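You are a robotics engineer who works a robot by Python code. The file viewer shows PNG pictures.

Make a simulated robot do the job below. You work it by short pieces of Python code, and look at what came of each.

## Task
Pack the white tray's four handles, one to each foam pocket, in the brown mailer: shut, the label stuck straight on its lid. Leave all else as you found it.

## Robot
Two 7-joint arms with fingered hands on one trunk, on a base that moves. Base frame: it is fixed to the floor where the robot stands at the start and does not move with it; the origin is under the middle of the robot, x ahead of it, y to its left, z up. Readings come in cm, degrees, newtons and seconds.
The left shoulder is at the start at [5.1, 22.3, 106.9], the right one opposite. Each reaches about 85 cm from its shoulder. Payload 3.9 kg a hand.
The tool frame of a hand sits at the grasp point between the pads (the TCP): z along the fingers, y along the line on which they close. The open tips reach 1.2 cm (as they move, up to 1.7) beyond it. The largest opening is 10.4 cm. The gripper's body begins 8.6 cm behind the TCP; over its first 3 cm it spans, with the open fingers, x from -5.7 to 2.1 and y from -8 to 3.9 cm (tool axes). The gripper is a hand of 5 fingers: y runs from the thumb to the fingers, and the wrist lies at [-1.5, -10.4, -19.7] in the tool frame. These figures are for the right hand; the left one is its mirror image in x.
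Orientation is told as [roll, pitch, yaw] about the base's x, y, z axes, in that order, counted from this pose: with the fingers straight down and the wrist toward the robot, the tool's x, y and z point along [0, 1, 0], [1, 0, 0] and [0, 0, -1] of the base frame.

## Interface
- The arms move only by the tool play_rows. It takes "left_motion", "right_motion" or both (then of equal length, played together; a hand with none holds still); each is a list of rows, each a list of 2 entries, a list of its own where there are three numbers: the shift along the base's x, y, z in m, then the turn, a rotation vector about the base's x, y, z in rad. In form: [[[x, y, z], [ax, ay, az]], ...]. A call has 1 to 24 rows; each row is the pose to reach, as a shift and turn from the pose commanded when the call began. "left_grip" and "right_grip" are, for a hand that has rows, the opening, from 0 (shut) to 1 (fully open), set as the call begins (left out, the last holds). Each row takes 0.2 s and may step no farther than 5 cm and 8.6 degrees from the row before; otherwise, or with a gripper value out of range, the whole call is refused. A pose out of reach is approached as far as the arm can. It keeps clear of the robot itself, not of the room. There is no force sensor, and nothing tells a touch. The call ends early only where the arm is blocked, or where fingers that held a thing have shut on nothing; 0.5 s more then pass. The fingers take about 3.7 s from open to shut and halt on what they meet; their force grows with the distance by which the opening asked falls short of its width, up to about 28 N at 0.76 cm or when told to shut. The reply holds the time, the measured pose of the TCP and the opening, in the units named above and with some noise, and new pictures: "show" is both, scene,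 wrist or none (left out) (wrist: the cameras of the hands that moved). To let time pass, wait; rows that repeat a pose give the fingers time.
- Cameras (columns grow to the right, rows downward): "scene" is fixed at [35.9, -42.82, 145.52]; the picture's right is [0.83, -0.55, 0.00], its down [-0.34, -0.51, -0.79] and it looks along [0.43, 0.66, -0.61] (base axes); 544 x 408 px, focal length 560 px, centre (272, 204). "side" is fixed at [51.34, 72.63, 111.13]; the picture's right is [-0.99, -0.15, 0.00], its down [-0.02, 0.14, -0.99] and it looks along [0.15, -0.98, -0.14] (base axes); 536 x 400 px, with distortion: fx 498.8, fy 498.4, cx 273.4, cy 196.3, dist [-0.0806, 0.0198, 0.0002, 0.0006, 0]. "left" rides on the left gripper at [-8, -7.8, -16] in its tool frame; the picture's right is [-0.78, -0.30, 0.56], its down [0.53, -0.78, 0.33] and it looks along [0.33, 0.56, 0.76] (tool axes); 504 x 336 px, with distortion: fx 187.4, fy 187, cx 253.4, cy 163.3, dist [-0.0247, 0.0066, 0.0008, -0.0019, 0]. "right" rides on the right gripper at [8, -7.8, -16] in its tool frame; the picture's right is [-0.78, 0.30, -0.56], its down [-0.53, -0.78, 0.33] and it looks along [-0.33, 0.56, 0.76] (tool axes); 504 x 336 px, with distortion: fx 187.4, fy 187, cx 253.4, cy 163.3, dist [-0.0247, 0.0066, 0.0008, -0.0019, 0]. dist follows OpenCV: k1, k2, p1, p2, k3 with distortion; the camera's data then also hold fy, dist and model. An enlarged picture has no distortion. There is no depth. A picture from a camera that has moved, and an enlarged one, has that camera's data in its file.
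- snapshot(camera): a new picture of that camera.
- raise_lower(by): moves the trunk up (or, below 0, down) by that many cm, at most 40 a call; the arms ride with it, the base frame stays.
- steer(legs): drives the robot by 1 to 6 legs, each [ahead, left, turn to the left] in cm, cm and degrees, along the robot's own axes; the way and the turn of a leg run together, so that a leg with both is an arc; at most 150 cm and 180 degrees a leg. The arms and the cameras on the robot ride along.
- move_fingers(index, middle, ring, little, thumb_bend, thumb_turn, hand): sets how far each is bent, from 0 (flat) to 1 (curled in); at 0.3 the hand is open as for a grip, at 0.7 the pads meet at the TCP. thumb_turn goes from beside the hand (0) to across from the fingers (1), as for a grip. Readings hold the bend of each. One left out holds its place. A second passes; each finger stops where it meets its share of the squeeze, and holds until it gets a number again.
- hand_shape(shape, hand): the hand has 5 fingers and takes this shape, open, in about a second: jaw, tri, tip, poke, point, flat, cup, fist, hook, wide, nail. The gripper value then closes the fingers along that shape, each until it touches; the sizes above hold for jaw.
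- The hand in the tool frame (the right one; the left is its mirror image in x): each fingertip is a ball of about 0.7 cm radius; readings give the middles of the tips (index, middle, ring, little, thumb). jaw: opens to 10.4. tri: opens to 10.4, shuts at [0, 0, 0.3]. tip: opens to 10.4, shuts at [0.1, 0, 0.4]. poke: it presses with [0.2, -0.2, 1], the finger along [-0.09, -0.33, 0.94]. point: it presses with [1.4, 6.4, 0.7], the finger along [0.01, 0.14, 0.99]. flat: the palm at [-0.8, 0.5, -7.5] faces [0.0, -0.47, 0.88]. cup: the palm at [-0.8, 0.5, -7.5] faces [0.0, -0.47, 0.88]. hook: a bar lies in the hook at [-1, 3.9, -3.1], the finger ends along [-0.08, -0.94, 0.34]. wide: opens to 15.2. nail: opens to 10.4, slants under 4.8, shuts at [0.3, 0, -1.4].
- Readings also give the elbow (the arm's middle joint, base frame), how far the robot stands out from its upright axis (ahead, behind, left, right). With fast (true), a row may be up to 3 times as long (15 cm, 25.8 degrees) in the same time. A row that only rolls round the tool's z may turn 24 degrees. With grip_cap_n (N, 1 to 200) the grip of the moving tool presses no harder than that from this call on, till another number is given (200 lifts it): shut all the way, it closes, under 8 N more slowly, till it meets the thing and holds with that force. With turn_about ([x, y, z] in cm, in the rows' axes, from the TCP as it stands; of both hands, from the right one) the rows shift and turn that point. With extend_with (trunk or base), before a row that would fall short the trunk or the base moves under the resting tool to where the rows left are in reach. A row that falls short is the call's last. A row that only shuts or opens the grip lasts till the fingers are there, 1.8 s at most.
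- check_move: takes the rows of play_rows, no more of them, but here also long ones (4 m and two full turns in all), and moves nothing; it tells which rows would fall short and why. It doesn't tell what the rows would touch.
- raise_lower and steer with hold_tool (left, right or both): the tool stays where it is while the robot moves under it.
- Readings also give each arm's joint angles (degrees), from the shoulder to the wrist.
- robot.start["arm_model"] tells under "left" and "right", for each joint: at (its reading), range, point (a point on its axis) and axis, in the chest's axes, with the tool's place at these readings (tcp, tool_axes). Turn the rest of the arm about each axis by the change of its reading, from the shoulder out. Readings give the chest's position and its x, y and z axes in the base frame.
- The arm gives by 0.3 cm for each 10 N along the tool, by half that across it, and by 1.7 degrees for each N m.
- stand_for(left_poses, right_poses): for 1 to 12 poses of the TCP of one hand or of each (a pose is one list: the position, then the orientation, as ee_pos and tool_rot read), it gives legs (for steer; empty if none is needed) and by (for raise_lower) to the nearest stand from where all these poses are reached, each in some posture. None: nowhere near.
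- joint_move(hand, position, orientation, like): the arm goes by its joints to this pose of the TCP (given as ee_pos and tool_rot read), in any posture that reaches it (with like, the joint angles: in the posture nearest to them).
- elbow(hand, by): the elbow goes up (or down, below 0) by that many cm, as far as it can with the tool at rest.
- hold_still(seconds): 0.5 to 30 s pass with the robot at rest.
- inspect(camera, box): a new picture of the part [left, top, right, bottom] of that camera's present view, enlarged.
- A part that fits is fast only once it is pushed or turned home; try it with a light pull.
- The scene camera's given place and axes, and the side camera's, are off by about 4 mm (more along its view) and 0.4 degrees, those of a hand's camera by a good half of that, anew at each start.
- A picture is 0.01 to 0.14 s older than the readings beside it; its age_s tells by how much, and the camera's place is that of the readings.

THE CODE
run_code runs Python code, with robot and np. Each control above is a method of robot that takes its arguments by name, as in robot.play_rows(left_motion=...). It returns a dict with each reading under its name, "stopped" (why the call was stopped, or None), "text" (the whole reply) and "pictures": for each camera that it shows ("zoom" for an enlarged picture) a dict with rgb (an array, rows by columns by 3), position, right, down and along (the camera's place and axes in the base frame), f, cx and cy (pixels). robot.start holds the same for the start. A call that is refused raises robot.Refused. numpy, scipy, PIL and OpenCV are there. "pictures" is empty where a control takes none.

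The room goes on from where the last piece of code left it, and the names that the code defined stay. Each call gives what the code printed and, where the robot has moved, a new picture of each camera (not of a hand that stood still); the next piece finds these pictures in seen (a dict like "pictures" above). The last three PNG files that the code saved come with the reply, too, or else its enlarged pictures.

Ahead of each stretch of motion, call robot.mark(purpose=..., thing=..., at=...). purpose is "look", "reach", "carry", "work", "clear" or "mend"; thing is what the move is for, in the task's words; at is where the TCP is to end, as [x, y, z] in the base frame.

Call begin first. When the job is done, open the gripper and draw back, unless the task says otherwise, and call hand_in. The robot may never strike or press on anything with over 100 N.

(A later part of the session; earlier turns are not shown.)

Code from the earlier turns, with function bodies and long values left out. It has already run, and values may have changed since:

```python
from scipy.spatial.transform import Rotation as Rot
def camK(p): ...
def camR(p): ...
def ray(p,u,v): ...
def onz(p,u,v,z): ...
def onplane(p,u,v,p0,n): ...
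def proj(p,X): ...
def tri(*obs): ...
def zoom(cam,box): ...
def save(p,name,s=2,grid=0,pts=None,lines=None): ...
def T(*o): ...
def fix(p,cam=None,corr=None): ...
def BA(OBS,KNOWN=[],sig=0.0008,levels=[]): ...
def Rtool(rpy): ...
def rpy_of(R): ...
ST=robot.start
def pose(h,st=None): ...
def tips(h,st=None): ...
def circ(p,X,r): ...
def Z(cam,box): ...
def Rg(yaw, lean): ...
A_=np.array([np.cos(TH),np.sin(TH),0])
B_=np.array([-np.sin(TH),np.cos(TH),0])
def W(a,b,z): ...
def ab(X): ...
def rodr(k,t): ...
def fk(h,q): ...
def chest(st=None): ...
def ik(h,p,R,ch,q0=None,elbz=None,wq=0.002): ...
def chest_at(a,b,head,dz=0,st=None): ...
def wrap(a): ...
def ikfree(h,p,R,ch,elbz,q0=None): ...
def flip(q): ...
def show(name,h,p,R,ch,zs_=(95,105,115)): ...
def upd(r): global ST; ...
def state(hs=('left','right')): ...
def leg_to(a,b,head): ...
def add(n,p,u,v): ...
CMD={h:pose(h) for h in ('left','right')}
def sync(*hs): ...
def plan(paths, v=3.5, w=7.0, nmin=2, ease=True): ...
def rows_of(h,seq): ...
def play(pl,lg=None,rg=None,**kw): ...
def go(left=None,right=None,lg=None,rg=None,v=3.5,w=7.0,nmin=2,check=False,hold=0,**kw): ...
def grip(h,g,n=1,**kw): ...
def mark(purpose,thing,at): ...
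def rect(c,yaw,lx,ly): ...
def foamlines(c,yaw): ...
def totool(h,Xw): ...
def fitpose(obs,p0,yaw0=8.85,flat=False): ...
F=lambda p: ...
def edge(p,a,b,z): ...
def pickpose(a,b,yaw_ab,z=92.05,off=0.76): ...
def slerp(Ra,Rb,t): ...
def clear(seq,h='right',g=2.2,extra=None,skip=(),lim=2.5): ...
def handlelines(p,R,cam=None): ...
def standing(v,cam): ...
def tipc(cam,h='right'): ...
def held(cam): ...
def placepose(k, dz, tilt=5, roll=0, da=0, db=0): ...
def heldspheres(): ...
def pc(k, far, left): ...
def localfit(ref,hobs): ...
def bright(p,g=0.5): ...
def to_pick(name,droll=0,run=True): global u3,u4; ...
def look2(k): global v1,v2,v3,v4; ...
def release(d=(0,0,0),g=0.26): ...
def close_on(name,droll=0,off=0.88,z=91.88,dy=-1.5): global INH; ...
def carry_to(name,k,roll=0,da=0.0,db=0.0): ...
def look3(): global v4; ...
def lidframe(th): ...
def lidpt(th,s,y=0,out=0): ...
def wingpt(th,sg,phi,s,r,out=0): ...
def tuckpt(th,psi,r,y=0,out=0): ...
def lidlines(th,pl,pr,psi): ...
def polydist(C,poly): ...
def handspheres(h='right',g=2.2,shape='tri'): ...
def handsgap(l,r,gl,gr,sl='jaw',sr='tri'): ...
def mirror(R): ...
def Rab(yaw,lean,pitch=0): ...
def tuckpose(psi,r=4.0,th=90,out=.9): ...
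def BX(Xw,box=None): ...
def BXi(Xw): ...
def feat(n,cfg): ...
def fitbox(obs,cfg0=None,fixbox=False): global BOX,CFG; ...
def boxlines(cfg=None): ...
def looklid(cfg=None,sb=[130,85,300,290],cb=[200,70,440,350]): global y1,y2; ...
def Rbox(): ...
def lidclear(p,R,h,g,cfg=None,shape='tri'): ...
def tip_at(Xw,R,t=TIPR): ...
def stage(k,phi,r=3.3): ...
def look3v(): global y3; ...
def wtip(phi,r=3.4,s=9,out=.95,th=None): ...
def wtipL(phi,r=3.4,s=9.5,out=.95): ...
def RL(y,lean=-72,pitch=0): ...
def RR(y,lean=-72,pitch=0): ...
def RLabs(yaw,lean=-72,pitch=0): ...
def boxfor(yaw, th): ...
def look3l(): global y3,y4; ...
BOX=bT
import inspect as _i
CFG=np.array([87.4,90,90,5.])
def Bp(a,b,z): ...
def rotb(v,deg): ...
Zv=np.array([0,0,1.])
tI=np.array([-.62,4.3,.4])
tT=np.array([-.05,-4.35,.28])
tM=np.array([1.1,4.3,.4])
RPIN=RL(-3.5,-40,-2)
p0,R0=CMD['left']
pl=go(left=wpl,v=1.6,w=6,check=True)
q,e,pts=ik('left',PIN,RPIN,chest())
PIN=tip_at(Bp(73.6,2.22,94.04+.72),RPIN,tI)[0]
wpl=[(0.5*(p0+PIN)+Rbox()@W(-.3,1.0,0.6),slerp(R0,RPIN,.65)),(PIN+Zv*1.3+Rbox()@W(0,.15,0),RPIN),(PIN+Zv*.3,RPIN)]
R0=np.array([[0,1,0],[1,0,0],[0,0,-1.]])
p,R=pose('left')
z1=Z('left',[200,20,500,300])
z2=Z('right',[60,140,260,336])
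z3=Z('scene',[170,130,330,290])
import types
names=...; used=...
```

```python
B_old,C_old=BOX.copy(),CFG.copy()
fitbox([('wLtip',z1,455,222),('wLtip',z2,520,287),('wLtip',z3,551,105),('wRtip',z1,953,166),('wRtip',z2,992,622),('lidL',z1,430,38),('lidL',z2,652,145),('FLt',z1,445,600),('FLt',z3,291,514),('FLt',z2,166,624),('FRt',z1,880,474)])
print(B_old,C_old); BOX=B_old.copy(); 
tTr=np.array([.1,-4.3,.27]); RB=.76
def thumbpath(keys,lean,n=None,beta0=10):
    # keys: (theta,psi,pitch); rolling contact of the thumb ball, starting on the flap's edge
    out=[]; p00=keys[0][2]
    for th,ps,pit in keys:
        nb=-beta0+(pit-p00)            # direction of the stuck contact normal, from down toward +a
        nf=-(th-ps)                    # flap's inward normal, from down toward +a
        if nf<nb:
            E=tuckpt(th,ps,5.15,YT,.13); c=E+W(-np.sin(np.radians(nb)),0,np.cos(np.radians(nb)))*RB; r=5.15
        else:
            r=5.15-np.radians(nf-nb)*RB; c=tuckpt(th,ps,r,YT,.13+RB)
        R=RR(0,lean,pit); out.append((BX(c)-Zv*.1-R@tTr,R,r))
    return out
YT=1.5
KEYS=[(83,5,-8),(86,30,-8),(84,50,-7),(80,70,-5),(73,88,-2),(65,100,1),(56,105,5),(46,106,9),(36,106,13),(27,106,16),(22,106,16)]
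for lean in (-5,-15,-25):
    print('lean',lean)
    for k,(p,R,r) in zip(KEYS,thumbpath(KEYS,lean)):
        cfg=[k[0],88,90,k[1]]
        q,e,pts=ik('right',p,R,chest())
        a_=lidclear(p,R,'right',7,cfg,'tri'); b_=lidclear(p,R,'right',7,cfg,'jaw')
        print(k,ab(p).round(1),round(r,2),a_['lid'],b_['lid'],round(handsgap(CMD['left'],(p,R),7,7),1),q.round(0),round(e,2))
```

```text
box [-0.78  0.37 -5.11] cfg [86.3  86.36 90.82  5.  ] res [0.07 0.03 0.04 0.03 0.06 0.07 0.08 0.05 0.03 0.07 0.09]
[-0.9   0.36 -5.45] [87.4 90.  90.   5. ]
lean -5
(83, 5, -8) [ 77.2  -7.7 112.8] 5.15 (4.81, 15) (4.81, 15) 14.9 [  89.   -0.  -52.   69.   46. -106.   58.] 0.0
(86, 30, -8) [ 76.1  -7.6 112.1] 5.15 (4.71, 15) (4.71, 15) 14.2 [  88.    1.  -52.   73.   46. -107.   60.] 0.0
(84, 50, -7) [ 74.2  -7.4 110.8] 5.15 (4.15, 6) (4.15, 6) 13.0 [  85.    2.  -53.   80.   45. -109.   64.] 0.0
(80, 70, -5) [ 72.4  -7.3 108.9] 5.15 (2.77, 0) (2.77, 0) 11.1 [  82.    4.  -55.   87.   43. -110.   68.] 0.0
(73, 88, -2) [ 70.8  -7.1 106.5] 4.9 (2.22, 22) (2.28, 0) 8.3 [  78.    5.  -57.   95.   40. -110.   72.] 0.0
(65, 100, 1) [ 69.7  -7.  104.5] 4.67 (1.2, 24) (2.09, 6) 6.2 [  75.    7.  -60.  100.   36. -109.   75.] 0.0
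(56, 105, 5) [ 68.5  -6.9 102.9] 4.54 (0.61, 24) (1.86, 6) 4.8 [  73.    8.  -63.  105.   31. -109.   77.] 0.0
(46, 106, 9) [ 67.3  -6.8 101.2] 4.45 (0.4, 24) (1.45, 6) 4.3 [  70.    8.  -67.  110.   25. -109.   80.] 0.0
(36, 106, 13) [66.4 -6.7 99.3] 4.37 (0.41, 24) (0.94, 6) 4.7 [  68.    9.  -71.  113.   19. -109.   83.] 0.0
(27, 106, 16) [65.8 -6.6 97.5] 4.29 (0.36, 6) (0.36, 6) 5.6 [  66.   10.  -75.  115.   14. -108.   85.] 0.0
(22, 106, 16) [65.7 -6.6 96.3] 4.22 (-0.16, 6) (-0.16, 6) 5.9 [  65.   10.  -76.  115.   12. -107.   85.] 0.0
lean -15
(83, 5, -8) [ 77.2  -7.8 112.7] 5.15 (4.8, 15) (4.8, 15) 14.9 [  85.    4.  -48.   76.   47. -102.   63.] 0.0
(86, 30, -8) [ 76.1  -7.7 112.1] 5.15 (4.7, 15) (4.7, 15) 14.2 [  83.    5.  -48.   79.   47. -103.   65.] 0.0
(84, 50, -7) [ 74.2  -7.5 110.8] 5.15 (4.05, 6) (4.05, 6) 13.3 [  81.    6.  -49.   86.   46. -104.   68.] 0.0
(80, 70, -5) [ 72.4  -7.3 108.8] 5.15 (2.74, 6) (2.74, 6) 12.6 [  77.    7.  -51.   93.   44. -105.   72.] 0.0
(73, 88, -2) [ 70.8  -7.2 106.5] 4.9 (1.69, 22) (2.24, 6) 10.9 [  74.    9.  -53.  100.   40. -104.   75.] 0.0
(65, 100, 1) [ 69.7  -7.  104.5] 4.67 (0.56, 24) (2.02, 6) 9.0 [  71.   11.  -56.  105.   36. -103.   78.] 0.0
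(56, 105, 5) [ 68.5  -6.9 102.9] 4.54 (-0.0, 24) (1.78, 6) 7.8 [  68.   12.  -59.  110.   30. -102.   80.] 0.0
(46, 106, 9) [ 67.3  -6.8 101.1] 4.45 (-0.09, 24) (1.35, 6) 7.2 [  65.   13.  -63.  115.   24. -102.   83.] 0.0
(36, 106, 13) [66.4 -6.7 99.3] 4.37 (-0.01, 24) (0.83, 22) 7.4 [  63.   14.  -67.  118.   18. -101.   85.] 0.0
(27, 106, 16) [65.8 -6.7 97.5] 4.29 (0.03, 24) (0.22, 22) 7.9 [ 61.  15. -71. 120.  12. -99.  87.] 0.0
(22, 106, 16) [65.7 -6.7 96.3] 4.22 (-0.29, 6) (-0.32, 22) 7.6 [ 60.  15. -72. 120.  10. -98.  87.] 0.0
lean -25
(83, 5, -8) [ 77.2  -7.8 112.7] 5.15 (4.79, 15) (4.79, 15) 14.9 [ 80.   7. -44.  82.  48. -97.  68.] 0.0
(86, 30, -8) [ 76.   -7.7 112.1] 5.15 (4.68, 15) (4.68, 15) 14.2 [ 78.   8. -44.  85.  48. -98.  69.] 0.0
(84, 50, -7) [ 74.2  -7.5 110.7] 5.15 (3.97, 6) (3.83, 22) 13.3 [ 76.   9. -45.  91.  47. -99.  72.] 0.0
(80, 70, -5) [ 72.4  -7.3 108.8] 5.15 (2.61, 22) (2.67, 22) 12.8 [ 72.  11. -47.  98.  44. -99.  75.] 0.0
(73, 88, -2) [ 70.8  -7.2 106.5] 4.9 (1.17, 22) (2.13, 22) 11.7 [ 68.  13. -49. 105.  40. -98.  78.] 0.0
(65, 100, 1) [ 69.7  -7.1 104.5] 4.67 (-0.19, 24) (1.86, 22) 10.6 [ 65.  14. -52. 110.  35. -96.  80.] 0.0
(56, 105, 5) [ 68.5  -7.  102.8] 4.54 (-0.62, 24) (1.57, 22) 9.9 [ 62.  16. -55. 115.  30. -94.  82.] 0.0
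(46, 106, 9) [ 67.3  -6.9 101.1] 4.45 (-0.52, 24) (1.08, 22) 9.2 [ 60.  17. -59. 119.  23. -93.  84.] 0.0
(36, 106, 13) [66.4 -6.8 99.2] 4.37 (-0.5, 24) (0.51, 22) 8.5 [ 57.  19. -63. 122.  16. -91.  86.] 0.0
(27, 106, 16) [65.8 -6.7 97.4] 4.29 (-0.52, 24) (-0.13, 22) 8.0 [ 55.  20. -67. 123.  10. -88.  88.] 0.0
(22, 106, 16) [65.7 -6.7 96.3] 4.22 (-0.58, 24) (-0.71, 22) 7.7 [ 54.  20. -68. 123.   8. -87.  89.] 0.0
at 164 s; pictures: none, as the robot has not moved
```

```python
BOX=np.array([-.84,.365,-5.28])
RPIN=Rot.from_euler('z',-1.6,degrees=True).as_matrix()@Rot.from_rotvec(-np.radians(1.0)*(Rbox()@B_)).as_matrix()@CMD['left'][1]
pL=CMD['left'][0]-Zv*.62
LEAN=-7
pth=thumbpath(KEYS,LEAN); pH,RH,_=pth[0]; pH=pH+Zv*.45
pr,Rr=CMD['right']
seqr=[(pr+Zv*.45,Rr),(pr+Zv*.55,Rr),(pr+Zv*.9,Rr)]
zs=[1.7,2.7,3.6,4.2,4.4,4.3,4.1,3.85,3.6,pH[2]-pr[2]]
fs=[0.0,.02,.06,.16,.32,.52,.72,.88,.97,1]
fb=[.03,.1,.2,.33,.48,.63,.78,.9,.97,1]
bx=Rbox()@A_; by=Rbox()@B_
dd=pH-pr
for z_,f_,g_ in zip(zs,fs,fb):
    seqr.append((pr+Zv*z_+bx*(dd@bx)*f_+by*(dd@by)*g_,slerp(Rr,RH,f_)))
for i,(p,R) in enumerate(seqr):
    g=min(7,.56*(i+1)); print(i,ab(p).round(1),lidclear(p,R,'right',g,[83,87,90,5])['tuck'],lidclear(p,R,'right',g,[87,87,90,5])['tuck'])
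seql=[(CMD['left'][0]-Zv*.25,RPIN),(CMD['left'][0]-Zv*.5,RPIN)]+[(pL,RPIN)]*(len(seqr)-2)
print(robot.check_move(right_motion=rows_of('right',seqr),left_motion=rows_of('left',seql))['text'])
mark('reach','front flap of the brown mailer',pH)
play({'left':seql,'right':seqr},rg=7/10.4)
state(); print([BXi(t) for t in tips('left')]); print(ST['left_fingertips'],ST['right_fingertips'],BXi(tips('right')[4]))
CFG=np.array([83,86.5,90.5,5.])
def lk(sb=[130,70,300,300],lb=[200,0,504,300],rb=[110,100,380,336]):
    global z1,z2,z3
    P=np.r_[tips('left'),tips('right')]
    z1=Z('left',lb); save(bright(z1,.7),'a.png',2,50,lines=boxlines(),pts=P)
    z2=Z('right',rb); save(bright(z2,.7),'b.png',2,50,lines=boxlines(),pts=P)
    z3=Z('side',sb); save(bright(z3,.8),'c.png',2,50,lines=boxlines(),pts=P)
lk(sb=[130,75,250,175])
```

```text
0 [ 74.7  -3.9 110.3] (-0.84, 15) (-0.05, 0)
1 [ 74.7  -3.9 110.4] (-0.77, 15) (0.23, 0)
2 [ 74.7  -3.9 110.7] (-0.57, 15) (0.56, 0)
3 [ 74.7  -4.  111.5] (-0.46, 15) (0.72, 15)
4 [ 74.7  -4.3 112.5] (-0.42, 15) (0.83, 15)
5 [ 74.8  -4.6 113.4] (-0.37, 15) (0.91, 15)
6 [ 75.   -5.1 114. ] (0.03, 15) (1.05, 15)
7 [ 75.4  -5.7 114.2] (0.25, 15) (1.07, 15)
8 [ 76.   -6.3 114.1] (0.29, 15) (0.92, 15)
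9 [ 76.5  -6.8 113.9] (0.34, 15) (0.74, 15)
10 [ 76.9  -7.3 113.7] (0.37, 15) (0.6, 15)
11 [ 77.2  -7.6 113.4] (0.29, 15) (0.54, 15)
12 [ 77.2  -7.7 113.2] (0.13, 15) (0.46, 15)
every row is in reach
left fingertips at the last pose, as now bent (base frame): [[72.5, 13.4, 94.4], [72.4, 14.7, 93.3], [72.2, 16.1, 92.6], [71.8, 18.0, 92.6], [64.0, 12.9, 94.3]]
right fingertips at the last pose, as now bent (base frame): [[78.0, 5.4, 112.8], [77.7, 3.7, 112.8], [78.1, 1.2, 119.5], [78.2, 0.0, 119.7], [76.7, 4.5, 113.0]]
left rows 13 err ab [0.26 0.13 0.36] deg [-0.15  0.21  0.4 ] open 6.58
right rows 13 err ab [0.2  0.19 0.15] deg [ 0.28 -0.23  0.19] open 6.88
left tcp [68.39, 13.81, 94.86] ab [69.7   3.12 94.86] rot [-40.1, 1.2, 5.7] open 6.58 q [53.4, 58.7, -57.3, 112.9, 67.2, -44.5, 61.2] elbow ab [ 38.69  38.28 106.94]
right tcp [77.68, 4.5, 113.37] ab [ 77.45  -7.5  113.37] rot [7.3, 7.8, 3.8] open 6.88 q [96.9, 5.5, -65.2, 70.2, 60.6, -97.3, 64.9] elbow ab [ 55.69 -34.89 121.36]
t 167.4 base [22.32, -7.48, 8.3] chest [20.69, -7.59, 117.75] [0.9889, 0.1438, -0.0381]
[array([73.74,  2.19, 94.87]), array([73.69,  3.62, 93.74]), array([73.57,  5.05, 93.04]), array([73.43,  6.96, 92.95]), array([65.86,  2.12, 94.97])]
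[[-0.67, 4.22, 0.43], [1.15, 4.25, 0.38], [2.7, 4.2, -0.01], [4.22, 4.13, -1.17], [-0.46, -3.66, 0.34]] [[0.78, 4.18, 0.4], [-0.96, 4.17, 0.4], [-2.51, -0.71, -5.51], [-3.68, -0.96, -6.15], [-0.02, -4.31, 0.3]] [ 73.87  -7.04 113.66]
at 167 s; pictures: scene, right, left, side, a.png, b.png, c.png
```

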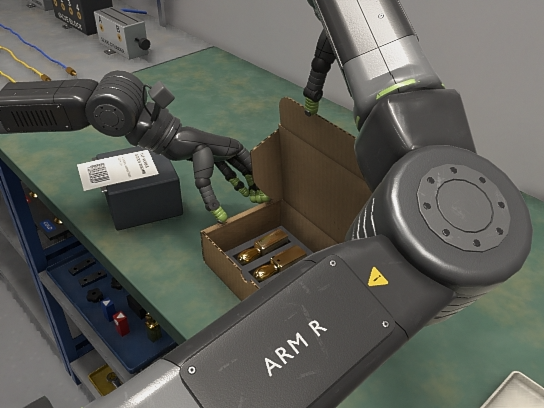

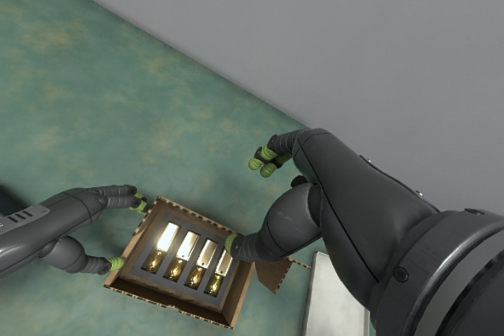

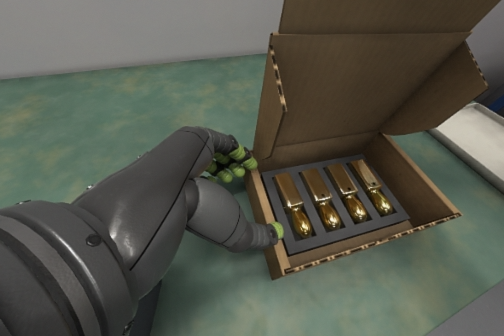

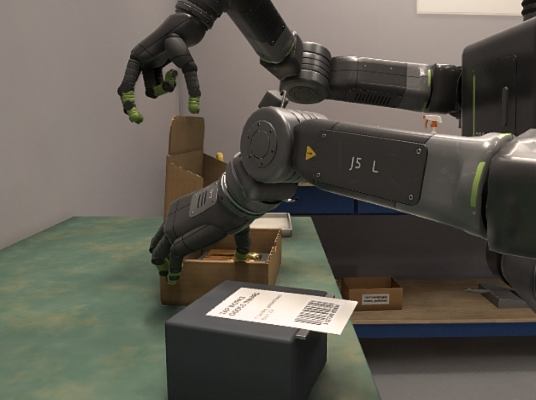

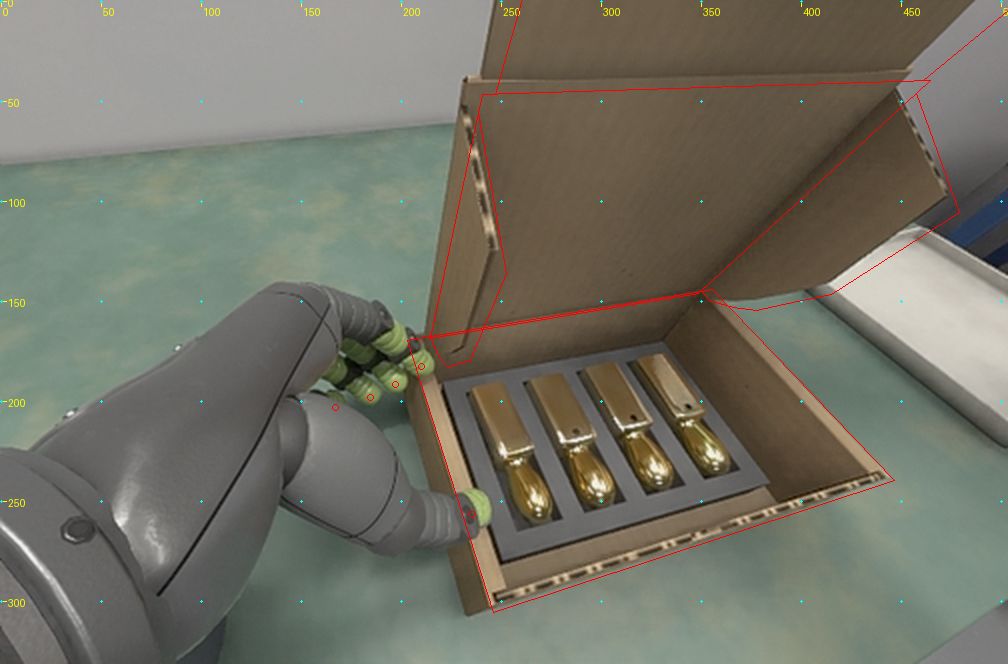

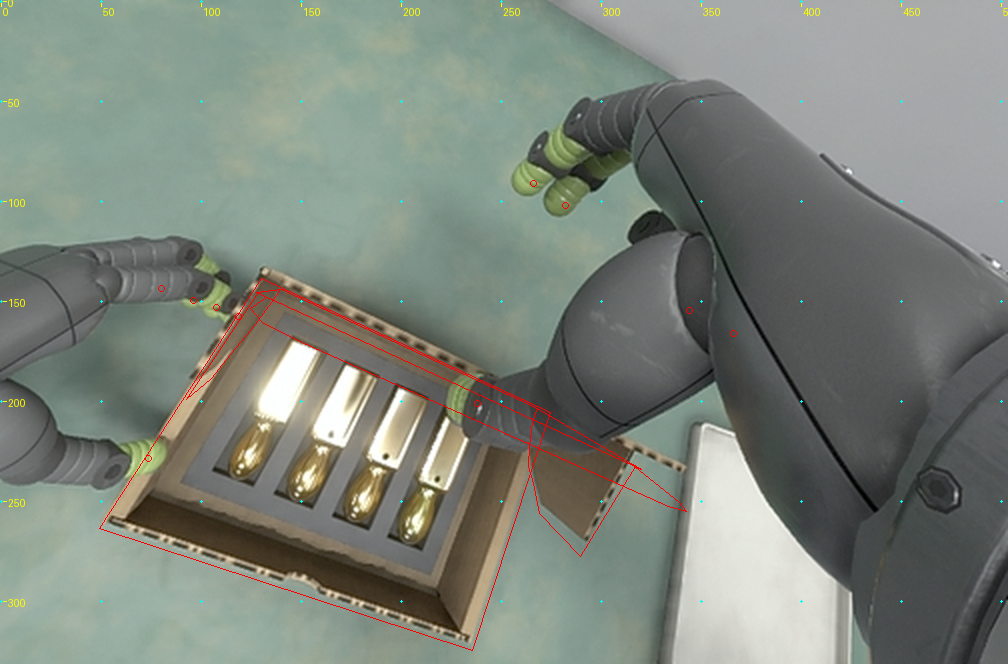

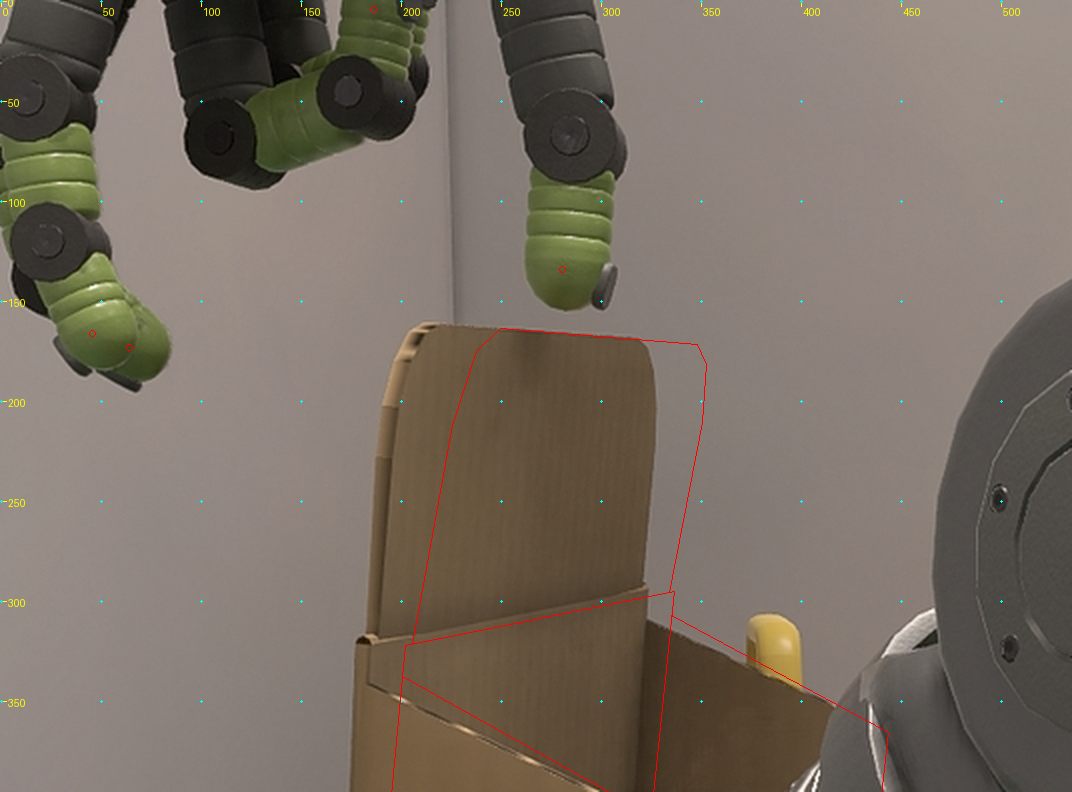

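```python
B_old=BOX.copy()
fitbox([('wLtip',z1,492,249),('wRtip',z1,946,192),('lidL',z1,466,77),('lidR',z1,910,70),('FLt',z1,494,606),('FRt',z1,888,476),('lidL',z3,366,638),('lidR',z3,642,585),('tL',z3,430,324),('tR',z3,630,339)])
# edge position under the thumb, from the side picture, relative to the thumb seen in the same picture
tc=tips('right')[4]; print(proj(z3,[tc])*2+1, BXi(tc), ab(tuckpt(CFG[0],CFG[3],5.15,YT,.13)), proj(z3,[BX(tuckpt(CFG[0],CFG[3],5.2,YT,0))])*2+1)
```

```text
box [-0.62  0.38 -4.88] cfg [85.69 83.72 91.65  2.96] res [0.1  0.1  0.15 0.07 0.11 0.08 0.16 0.22 0.07 0.06]
[[562.64 269.55]] [ 73.66  -7.11 113.66] [ 74.62  -7.12 112.59] [[519.15 328.26]]
at 167 s; pictures: none, as the robot has not moved
```

```python
BOX=np.array([-.66,.38,-5.0]); YT=0.1
tTr=np.array([-.02,-4.31,.3])
KEYS=[(85.7,3,-8),(88,18,-8),(89,30,-8),(88,42,-8),(85.5,54,-8),(82,66,-8),(79,75,-8),(78,78,-8)]
pth=thumbpath(KEYS,LEAN,beta0=-12)
OFF=-(pose('right')[0]-CMD['right'][0])
bx=Rbox()@A_
print(ab(OFF),[BXi(p+R@tTr).round(2) for p,R,r in pth],BXi(tips('right')[4]))
pr,Rr=CMD['right']
p1=pth[0][0]+OFF
seqr=[(pr*.55+(p1+Zv*.45)*.45,pth[0][1]),(p1+Zv*.35+bx*.05,pth[0][1]),(p1+Zv*.12+bx*.06,pth[0][1]),(p1-Zv*.1,pth[0][1])]+[(p+OFF-Zv*.1,R) for p,R,r in pth[1:]]
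mark('work','front flap of the brown mailer',seqr[-1][0])
play({'right':seqr})
state(('right',)); print(ST['right_fingertips'],BXi(tips('right')[4]))
CFG=np.array([78,86.5,90.5,78.])
lk(sb=[130,75,290,215])
```

```text
[-0.2  -0.19 -0.15] [array([ 74.46,  -8.52, 113.23]), array([ 73.89,  -8.52, 113.02]), array([ 73.22,  -8.52, 112.62]), array([ 72.04,  -8.52, 111.93]), array([ 70.62,  -8.52, 110.9 ]), array([ 69.21,  -8.52, 109.56]), array([ 68.31,  -8.52, 108.39]), array([ 68.06,  -8.52, 107.98])] [ 73.7   -7.1  113.66]
right rows 11 err ab [0.07 0.17 0.06] deg [ 0.07 -0.31 -0.16] open 6.95
right tcp [72.01, 2.66, 107.49] ab [ 71.56  -8.45 107.49] rot [7.1, 7.7, 3.7] open 6.95 q [91.7, 13.2, -70.5, 91.0, 61.4, -97.7, 78.3] elbow ab [ 55.17 -39.17 118.15]
t 170.1 base [22.33, -7.48, 8.3] chest [20.57, -7.59, 117.91] [0.9889, 0.1437, -0.0373]
[[0.78, 4.18, 0.4], [-0.96, 4.17, 0.4], [-2.51, -0.71, -5.51], [-3.68, -0.96, -6.15], [0.0, -4.23, 0.28]] [ 68.    -8.53 107.78]
at 170 s; pictures: scene, right, side, a.png, b.png, c.png
```

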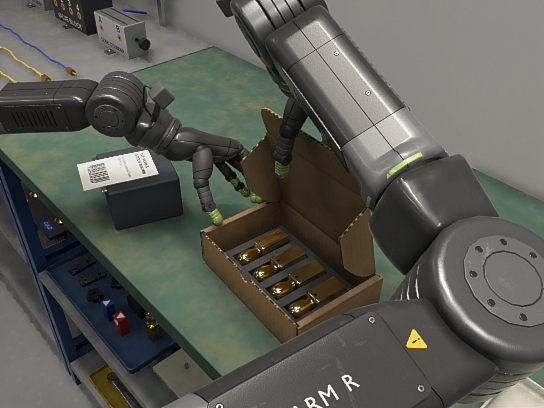

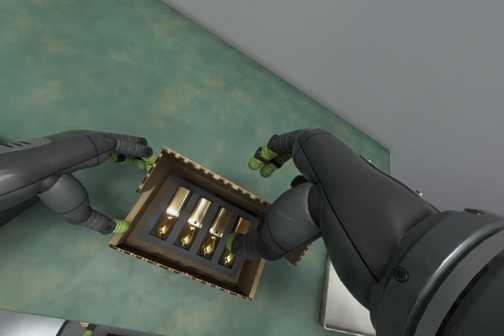

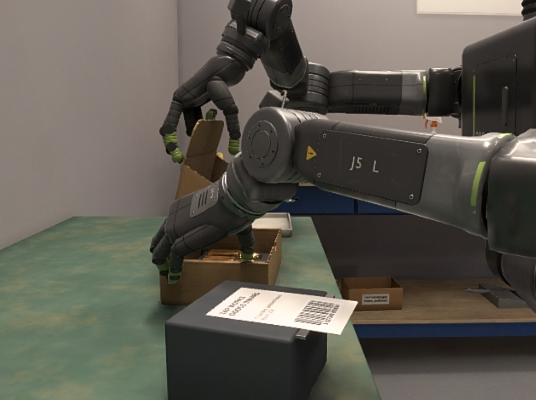

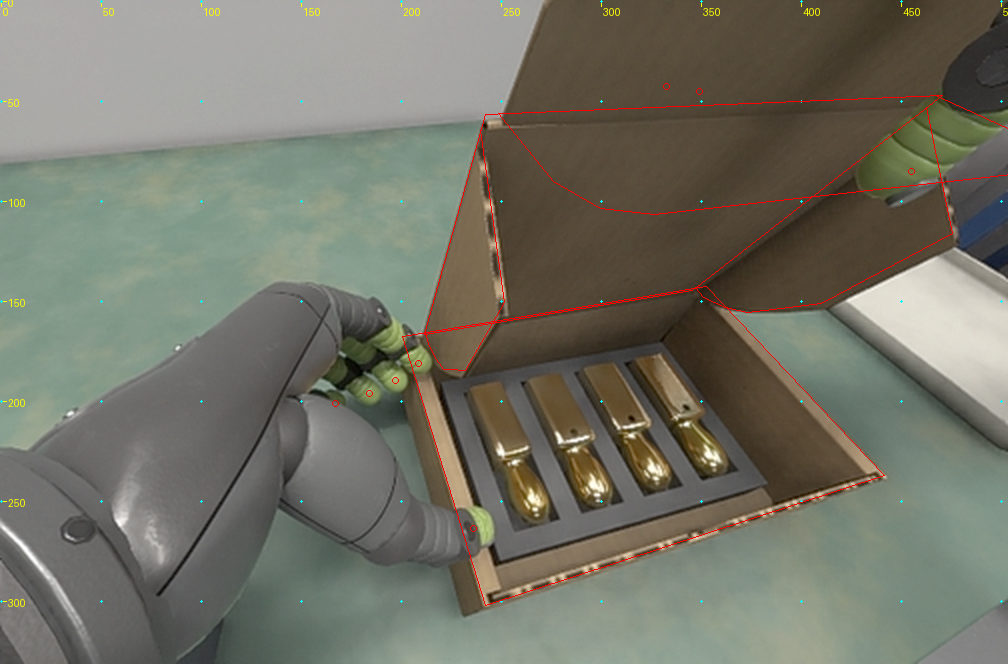

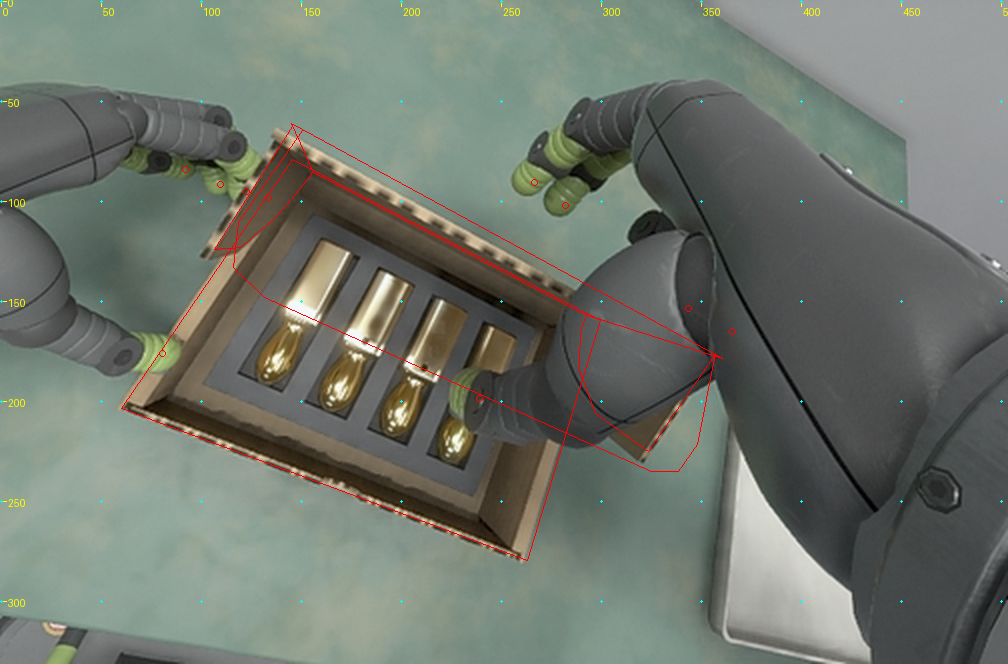

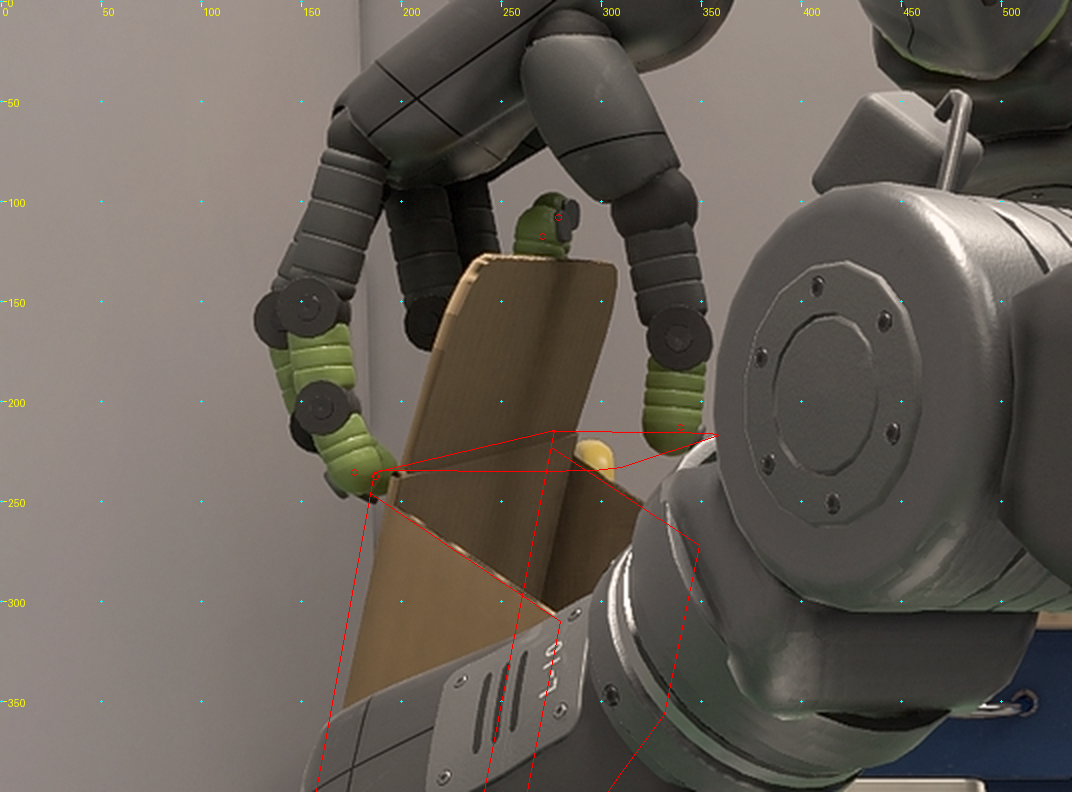

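```python
state(); print([BXi(t) for t in tips('left')],ST['left_fingertips'])
def pinchpose(th,ps,pit,r=3.5): 
    R=RR(0,LEAN,pit); return BX(tuckpt(th,ps,r-.35,YT,0))-Zv*.1-R@np.array([0,0,.35]),R
PP=pinchpose(81,4,11)
pl=plan({'right':[PP]},v=.45,w=2.2)
for i,(p,R) in enumerate(pl['right']):
    g=max(0,7-.56*(i+1)); print(i,ab(p).round(1),lidclear(p,R,'right',g,[81,87,90,4])['tuck'])
K2=[(85,18,25),(92,38,37),(100,56,46),(108,74,55),(116,92,64),(122,106,70),(125,113,73)]
for k in K2:
    p,R=pinchpose(*k); q,e,pts=ik('right',p,R,chest())
    print(k,ab(p).round(1),lidclear(p,R,'right',0,[k[0],87,90,k[1]]),round(handsgap(CMD['left'],(p,R),7,0),1),q.round(0),ab(pts[3]).round(0),clear([(p,R)],'right',0,lim=5))
print(robot.check_move(right_motion=rows_of('right',[PP]+[pinchpose(*k) for k in K2]))['text'])
```

```text
left tcp [68.35, 13.63, 95.0] ab [69.63  2.95 95.  ] rot [-40.0, 1.3, 5.8] open 6.87 q [53.3, 58.7, -57.4, 112.9, 67.0, -44.5, 61.5] elbow ab [ 38.69  38.28 106.94]
right tcp [72.01, 2.66, 107.49] ab [ 71.56  -8.45 107.49] rot [7.1, 7.7, 3.7] open 6.95 q [91.7, 13.2, -70.5, 91.0, 61.4, -97.7, 78.3] elbow ab [ 55.17 -39.17 118.15]
t 170.1 base [22.33, -7.48, 8.3] chest [20.57, -7.59, 117.91] [0.9889, 0.1437, -0.0373]
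[array([73.53,  2.14, 95.04]), array([73.52,  3.4 , 93.87]), array([73.4 ,  4.83, 93.18]), array([73.27,  6.74, 93.09]), array([64.96,  2.09, 95.05])] [[-0.56, 4.19, 0.3], [1.15, 4.25, 0.38], [2.7, 4.2, -0.01], [4.22, 4.13, -1.17], [-0.26, -4.37, 0.28]]
0 [ 71.6  -8.6 107.6] (-1.02, 25)
1 [ 71.7  -8.6 107.9] (-0.89, 25)
2 [ 71.8  -8.6 108.3] (-0.88, 24)
3 [ 71.9  -8.6 108.6] (-0.86, 24)
4 [ 72.   -8.6 109. ] (-0.59, 24)
5 [ 72.1  -8.6 109.3] (-0.28, 24)
6 [ 72.3  -8.6 109.6] (0.04, 24)
7 [ 72.4  -8.5 110. ] (0.36, 24)
8 [ 72.5  -8.5 110.3] (0.52, 6)
9 [ 72.6  -8.5 110.5] (0.39, 6)
10 [ 72.6  -8.5 110.6] (0.18, 6)
(85, 18, 25) [ 72.9  -8.6 110.6] {'lid': (2.09, 6), 'wL': (8.52, 0), 'wR': (8.33, 23), 'tuck': (-0.25, 0)} 9.4 [ 93.  17. -80. 110.  31. -96.  90.] [ 55. -41. 119.] {}
(92, 38, 37) [ 73.9  -8.6 110.2] {'lid': (2.08, 6), 'wL': (8.5, 0), 'wR': (8.29, 23), 'tuck': (-0.27, 0)} 7.4 [ 91.  17. -86. 113.  16. -95.  94.] [ 55. -41. 118.] {}
(100, 56, 46) [ 75.3  -8.8 109.6] {'lid': (2.08, 6), 'wL': (8.44, 0), 'wR': (7.56, 25), 'tuck': (-0.28, 6)} 5.8 [ 90.  17. -92. 113.   4. -94.  97.] [ 54. -41. 117.] {}
(108, 74, 55) [ 76.7  -8.9 108.7] {'lid': (2.08, 6), 'wL': (8.3, 0), 'wR': (6.32, 25), 'tuck': (-0.3, 6)} 5.0 [ 89.  17. -99. 110.  -8. -93. 102.] [ 54. -41. 116.] {}
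(116, 92, 64) [ 78.1  -9.  107.5] {'lid': (2.08, 6), 'wL': (8.12, 0), 'wR': (5.28, 25), 'tuck': (-0.31, 6)} 5.6 [  88.   15. -106.  105.  -19.  -94.  108.] [ 55. -40. 115.] {}
(122, 106, 70) [ 79.2  -9.1 106.4] {'lid': (1.93, 15), 'wL': (7.99, 0), 'wR': (4.79, 25), 'tuck': (-0.32, 6)} 7.1 [  88.   13. -113.  100.  -25.  -95.  114.] [ 55. -39. 115.] {}
(125, 113, 73) [ 79.7  -9.2 105.7] {'lid': (1.71, 15), 'wL': (7.95, 0), 'wR': (4.52, 23), 'tuck': (-0.32, 6)} 6.5 [  88.   12. -116.   98.  -27.  -96.  117.] [ 55. -38. 115.] {'front': (3.52, 0, [-1.5, -10.4, -19.7])}
every row is in reach
right fingertips at the last pose, as now bent (base frame): [[81.6, 4.4, 109.7], [82.0, 2.7, 109.6], [75.3, -0.1, 106.5], [74.9, -1.4, 106.5], [79.3, 3.4, 101.6]]
at 170 s; pictures: scene, side
```

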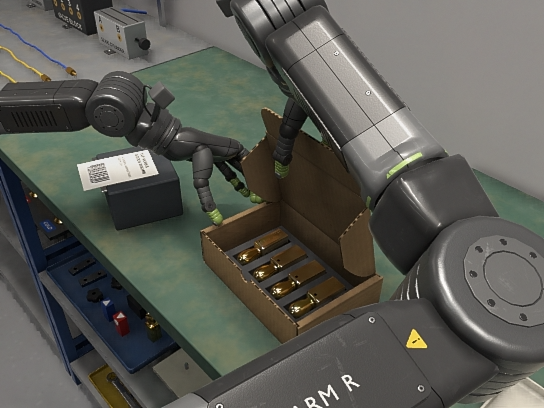

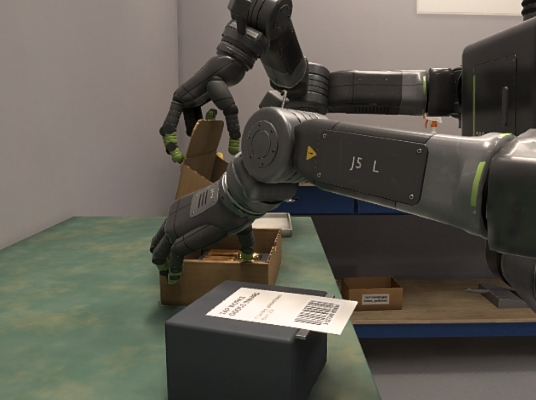

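```python
mark('mend','front flap of the brown mailer',PP[0])
seqr=pl['right']+[PP]*4
play({'right':seqr,'left':[CMD['left']]*len(seqr)},rg=0)
print(ST['right_fingertips'],ST['left_fingertips'])
w_=[pinchpose(*k) for k in K2[:4]]
mark('work','front flap of the brown mailer',w_[-1][0])
go(right=w_,left=[CMD['left']]*4,v=1.0,w=5.5)
state(); print(ST['right_fingertips'],ST['left_fingertips'])
CFG=np.array([108,86.5,90.5,74.])
lk(sb=[110,95,290,300])
```

```text
right rows 15 err ab [0.02 0.38 0.19] deg [ 0.22 -0.82  0.21] open 0.0
left rows 15 err ab [ 0.   -0.32  0.65] deg [-0.32  0.82  0.81] open 6.81
[[0.5, 0.45, 0.39], [-1.06, 0.51, 0.33], [-2.53, -0.43, -6.6], [-3.72, -0.5, -7.05], [-0.12, -0.7, 0.14]] [[-0.56, 4.19, 0.3], [1.17, 4.28, 0.38], [2.7, 4.2, -0.01], [4.13, 4.33, -1.22], [-0.05, -4.29, 0.26]]
left rows 10 err ab [-0.06 -0.18  0.61] deg [-0.14  0.41  0.7 ] open 6.97
right rows 10 err ab [-0.12  0.08  0.67] deg [ 0.59 -0.96 -0.06] open 0.0
left tcp [68.12, 13.46, 95.11] ab [69.38  2.82 95.11] rot [-40.1, 1.4, 6.0] open 6.97 q [53.4, 58.5, -57.4, 112.9, 67.0, -44.8, 61.9] elbow ab [ 38.64  38.44 107.24]
right tcp [77.03, 3.08, 109.37] ab [ 76.59  -8.81 109.37] rot [8.2, -55.9, 2.8] open 0.0 q [90.0, 16.2, -99.3, 110.5, -7.8, -94.2, 103.0] elbow ab [ 55.07 -40.74 116.47]
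t 176.8 base [22.33, -7.48, 8.3] chest [20.42, -7.77, 117.77] [0.989, 0.1438, -0.0355]
[[1.08, 0.81, 0.49], [-0.74, 0.61, 0.38], [-2.53, -0.43, -6.6], [-3.72, -0.5, -7.05], [-0.03, -0.34, 0.1]] [[-0.56, 4.05, 0.31], [1.05, 4.09, 0.36], [2.7, 4.2, -0.01], [4.13, 4.33, -1.22], [-0.11, -4.32, 0.24]]
at 177 s; pictures: scene, right, side, a.png, b.png, c.png
```

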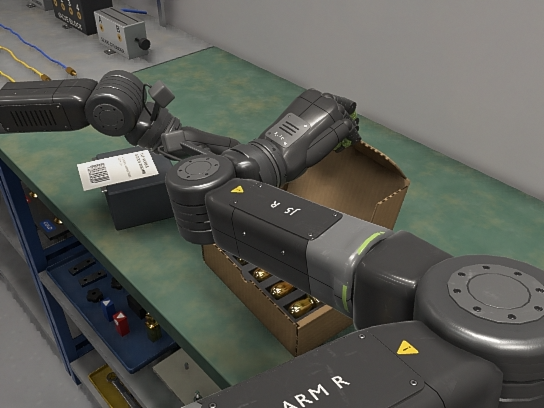

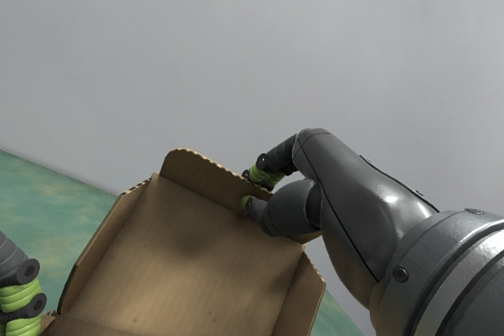

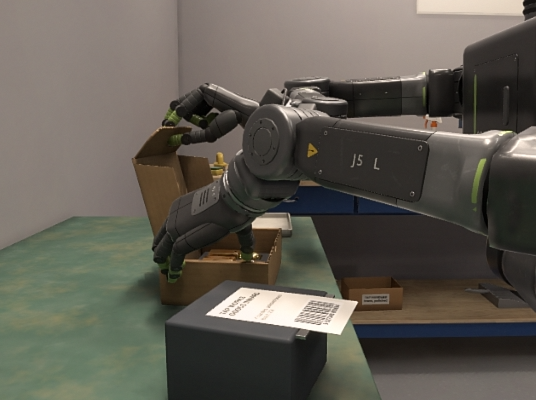

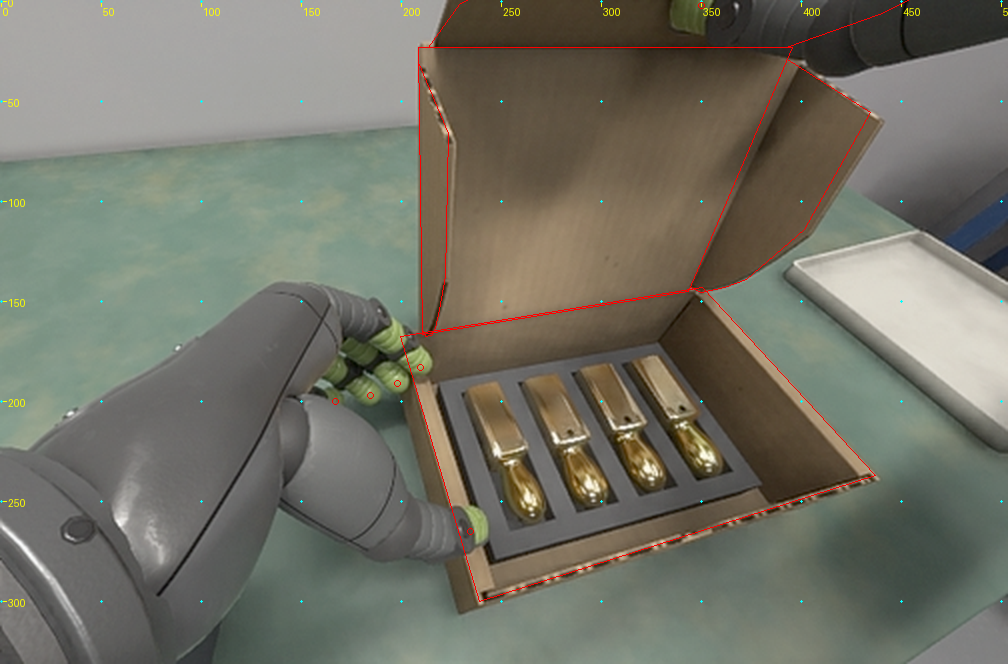

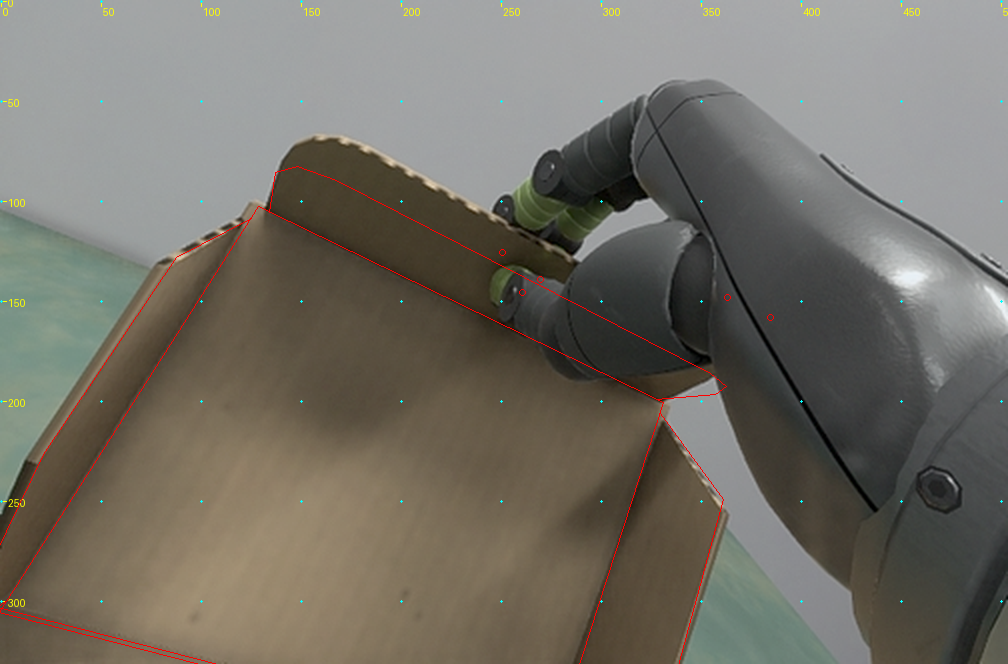

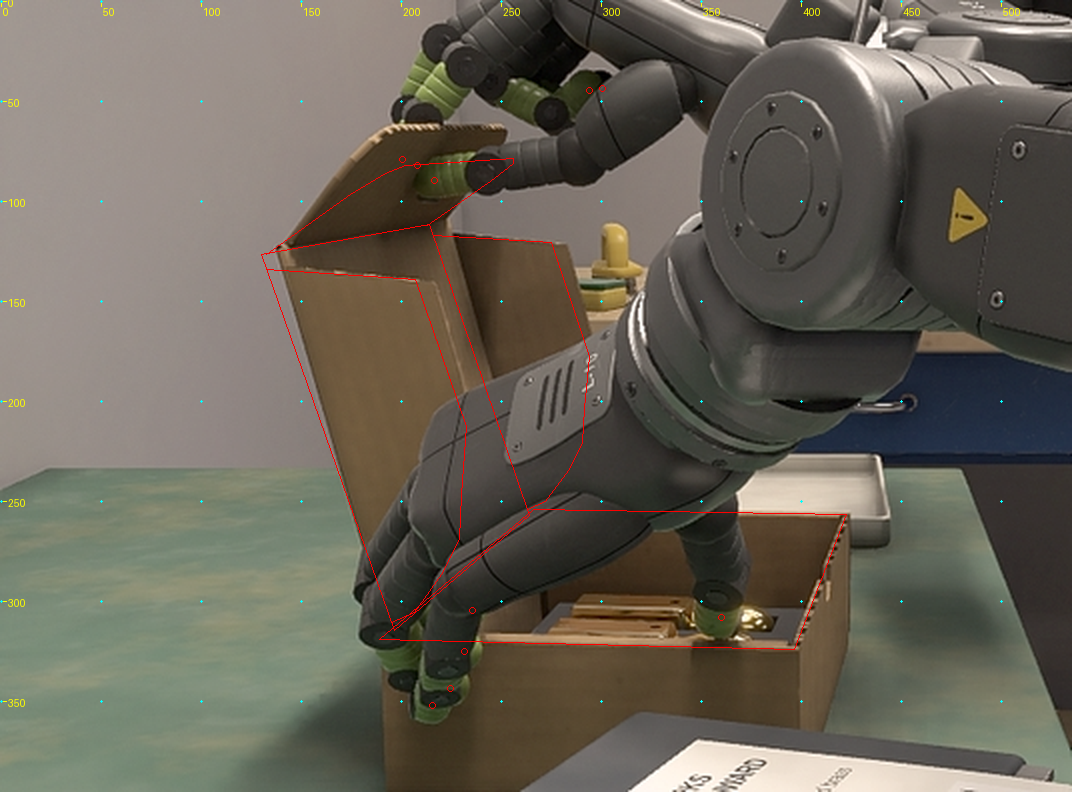

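```python
pl_,Rl_=CMD['left']; thc=pl_+Rl_@tT
Rn=Rot.from_rotvec(np.radians(2.4)*(Rbox()@B_)).as_matrix()@Rl_
Ln=(thc+Zv*.12-Rn@tT,Rn); print(ab(Ln[0]+Rn@tI-(pl_+Rl_@tI)))
K3=[(113,90,62),(118,105,68),(121,118,73),(123,128,76)]
w_=[pinchpose(*k) for k in K3]
for (p,R),k in zip(w_,K3): print(ab(p).round(1),round(handsgap(Ln,(p,R),7,0),1),clear([(p,R)],'right',0,lim=5))
mark('work','front flap of the brown mailer',w_[-1][0])
go(right=w_,left=[Ln]*4,v=.9,w=5)
state(); print(ST['right_fingertips'],ST['left_fingertips'],[BXi(t) for t in tips('left')[[0,4]]],[BXi(t) for t in tips('right')[[0,1,4]]])
CFG=np.array([121,86.5,90.5,108.])
lk(sb=[100,105,290,300])
```

```text
[-0.    0.   -0.24]
[ 77.5  -9.  107.7] 5.7 {}
[ 78.4  -9.  106.7] 6.9 {}
[ 78.9  -9.1 105.8] 6.8 {'front': (4.0, 0, [-1.5, -10.4, -19.7])}
[ 79.3  -9.1 105. ] 5.5 {'front': (2.15, 0, [-1.5, -10.4, -19.7])}
left rows 7 err ab [ 0.14 -0.17  0.49] deg [-0.39 -1.08  0.21] open 6.95
right rows 7 err ab [ 0.04 -0.01  0.64] deg [ 0.15 -0.92 -0.18] open 0.0
left tcp [68.31, 13.5, 94.93] ab [69.57  2.83 94.93] rot [-40.2, 2.3, 5.5] open 6.95 q [53.7, 58.4, -57.5, 112.1, 69.0, -45.3, 60.3] elbow ab [ 38.8   38.39 107.07]
right tcp [79.77, 3.19, 105.69] ab [ 79.31  -9.12 105.69] rot [8.0, -76.9, 2.7] open 0.0 q [83.2, 12.2, -112.6, 96.2, -35.5, -96.5, 114.4] elbow ab [ 54.73 -38.5  111.89]
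t 178.7 base [22.32, -7.48, 8.3] chest [20.4, -7.75, 117.79] [0.989, 0.1437, -0.0353]
[[1.27, 0.48, 0.36], [-0.85, 0.61, 0.26], [-2.53, -0.43, -6.6], [-3.72, -0.5, -7.05], [-0.02, -0.7, 0.34]] [[-0.61, 4.13, 0.41], [1.17, 4.26, 0.45], [2.7, 4.2, -0.01], [4.13, 4.33, -1.22], [0.13, -4.29, 0.23]] [array([73.42,  1.88, 94.84]), array([64.97,  2.32, 94.84])] [array([ 80.32,  -7.26, 106.12]), array([ 80.5 ,  -9.38, 106.2 ]), array([ 80.18,  -8.54, 104.93])]
at 179 s; pictures: scene, right, side, a.png, b.png, c.png
```

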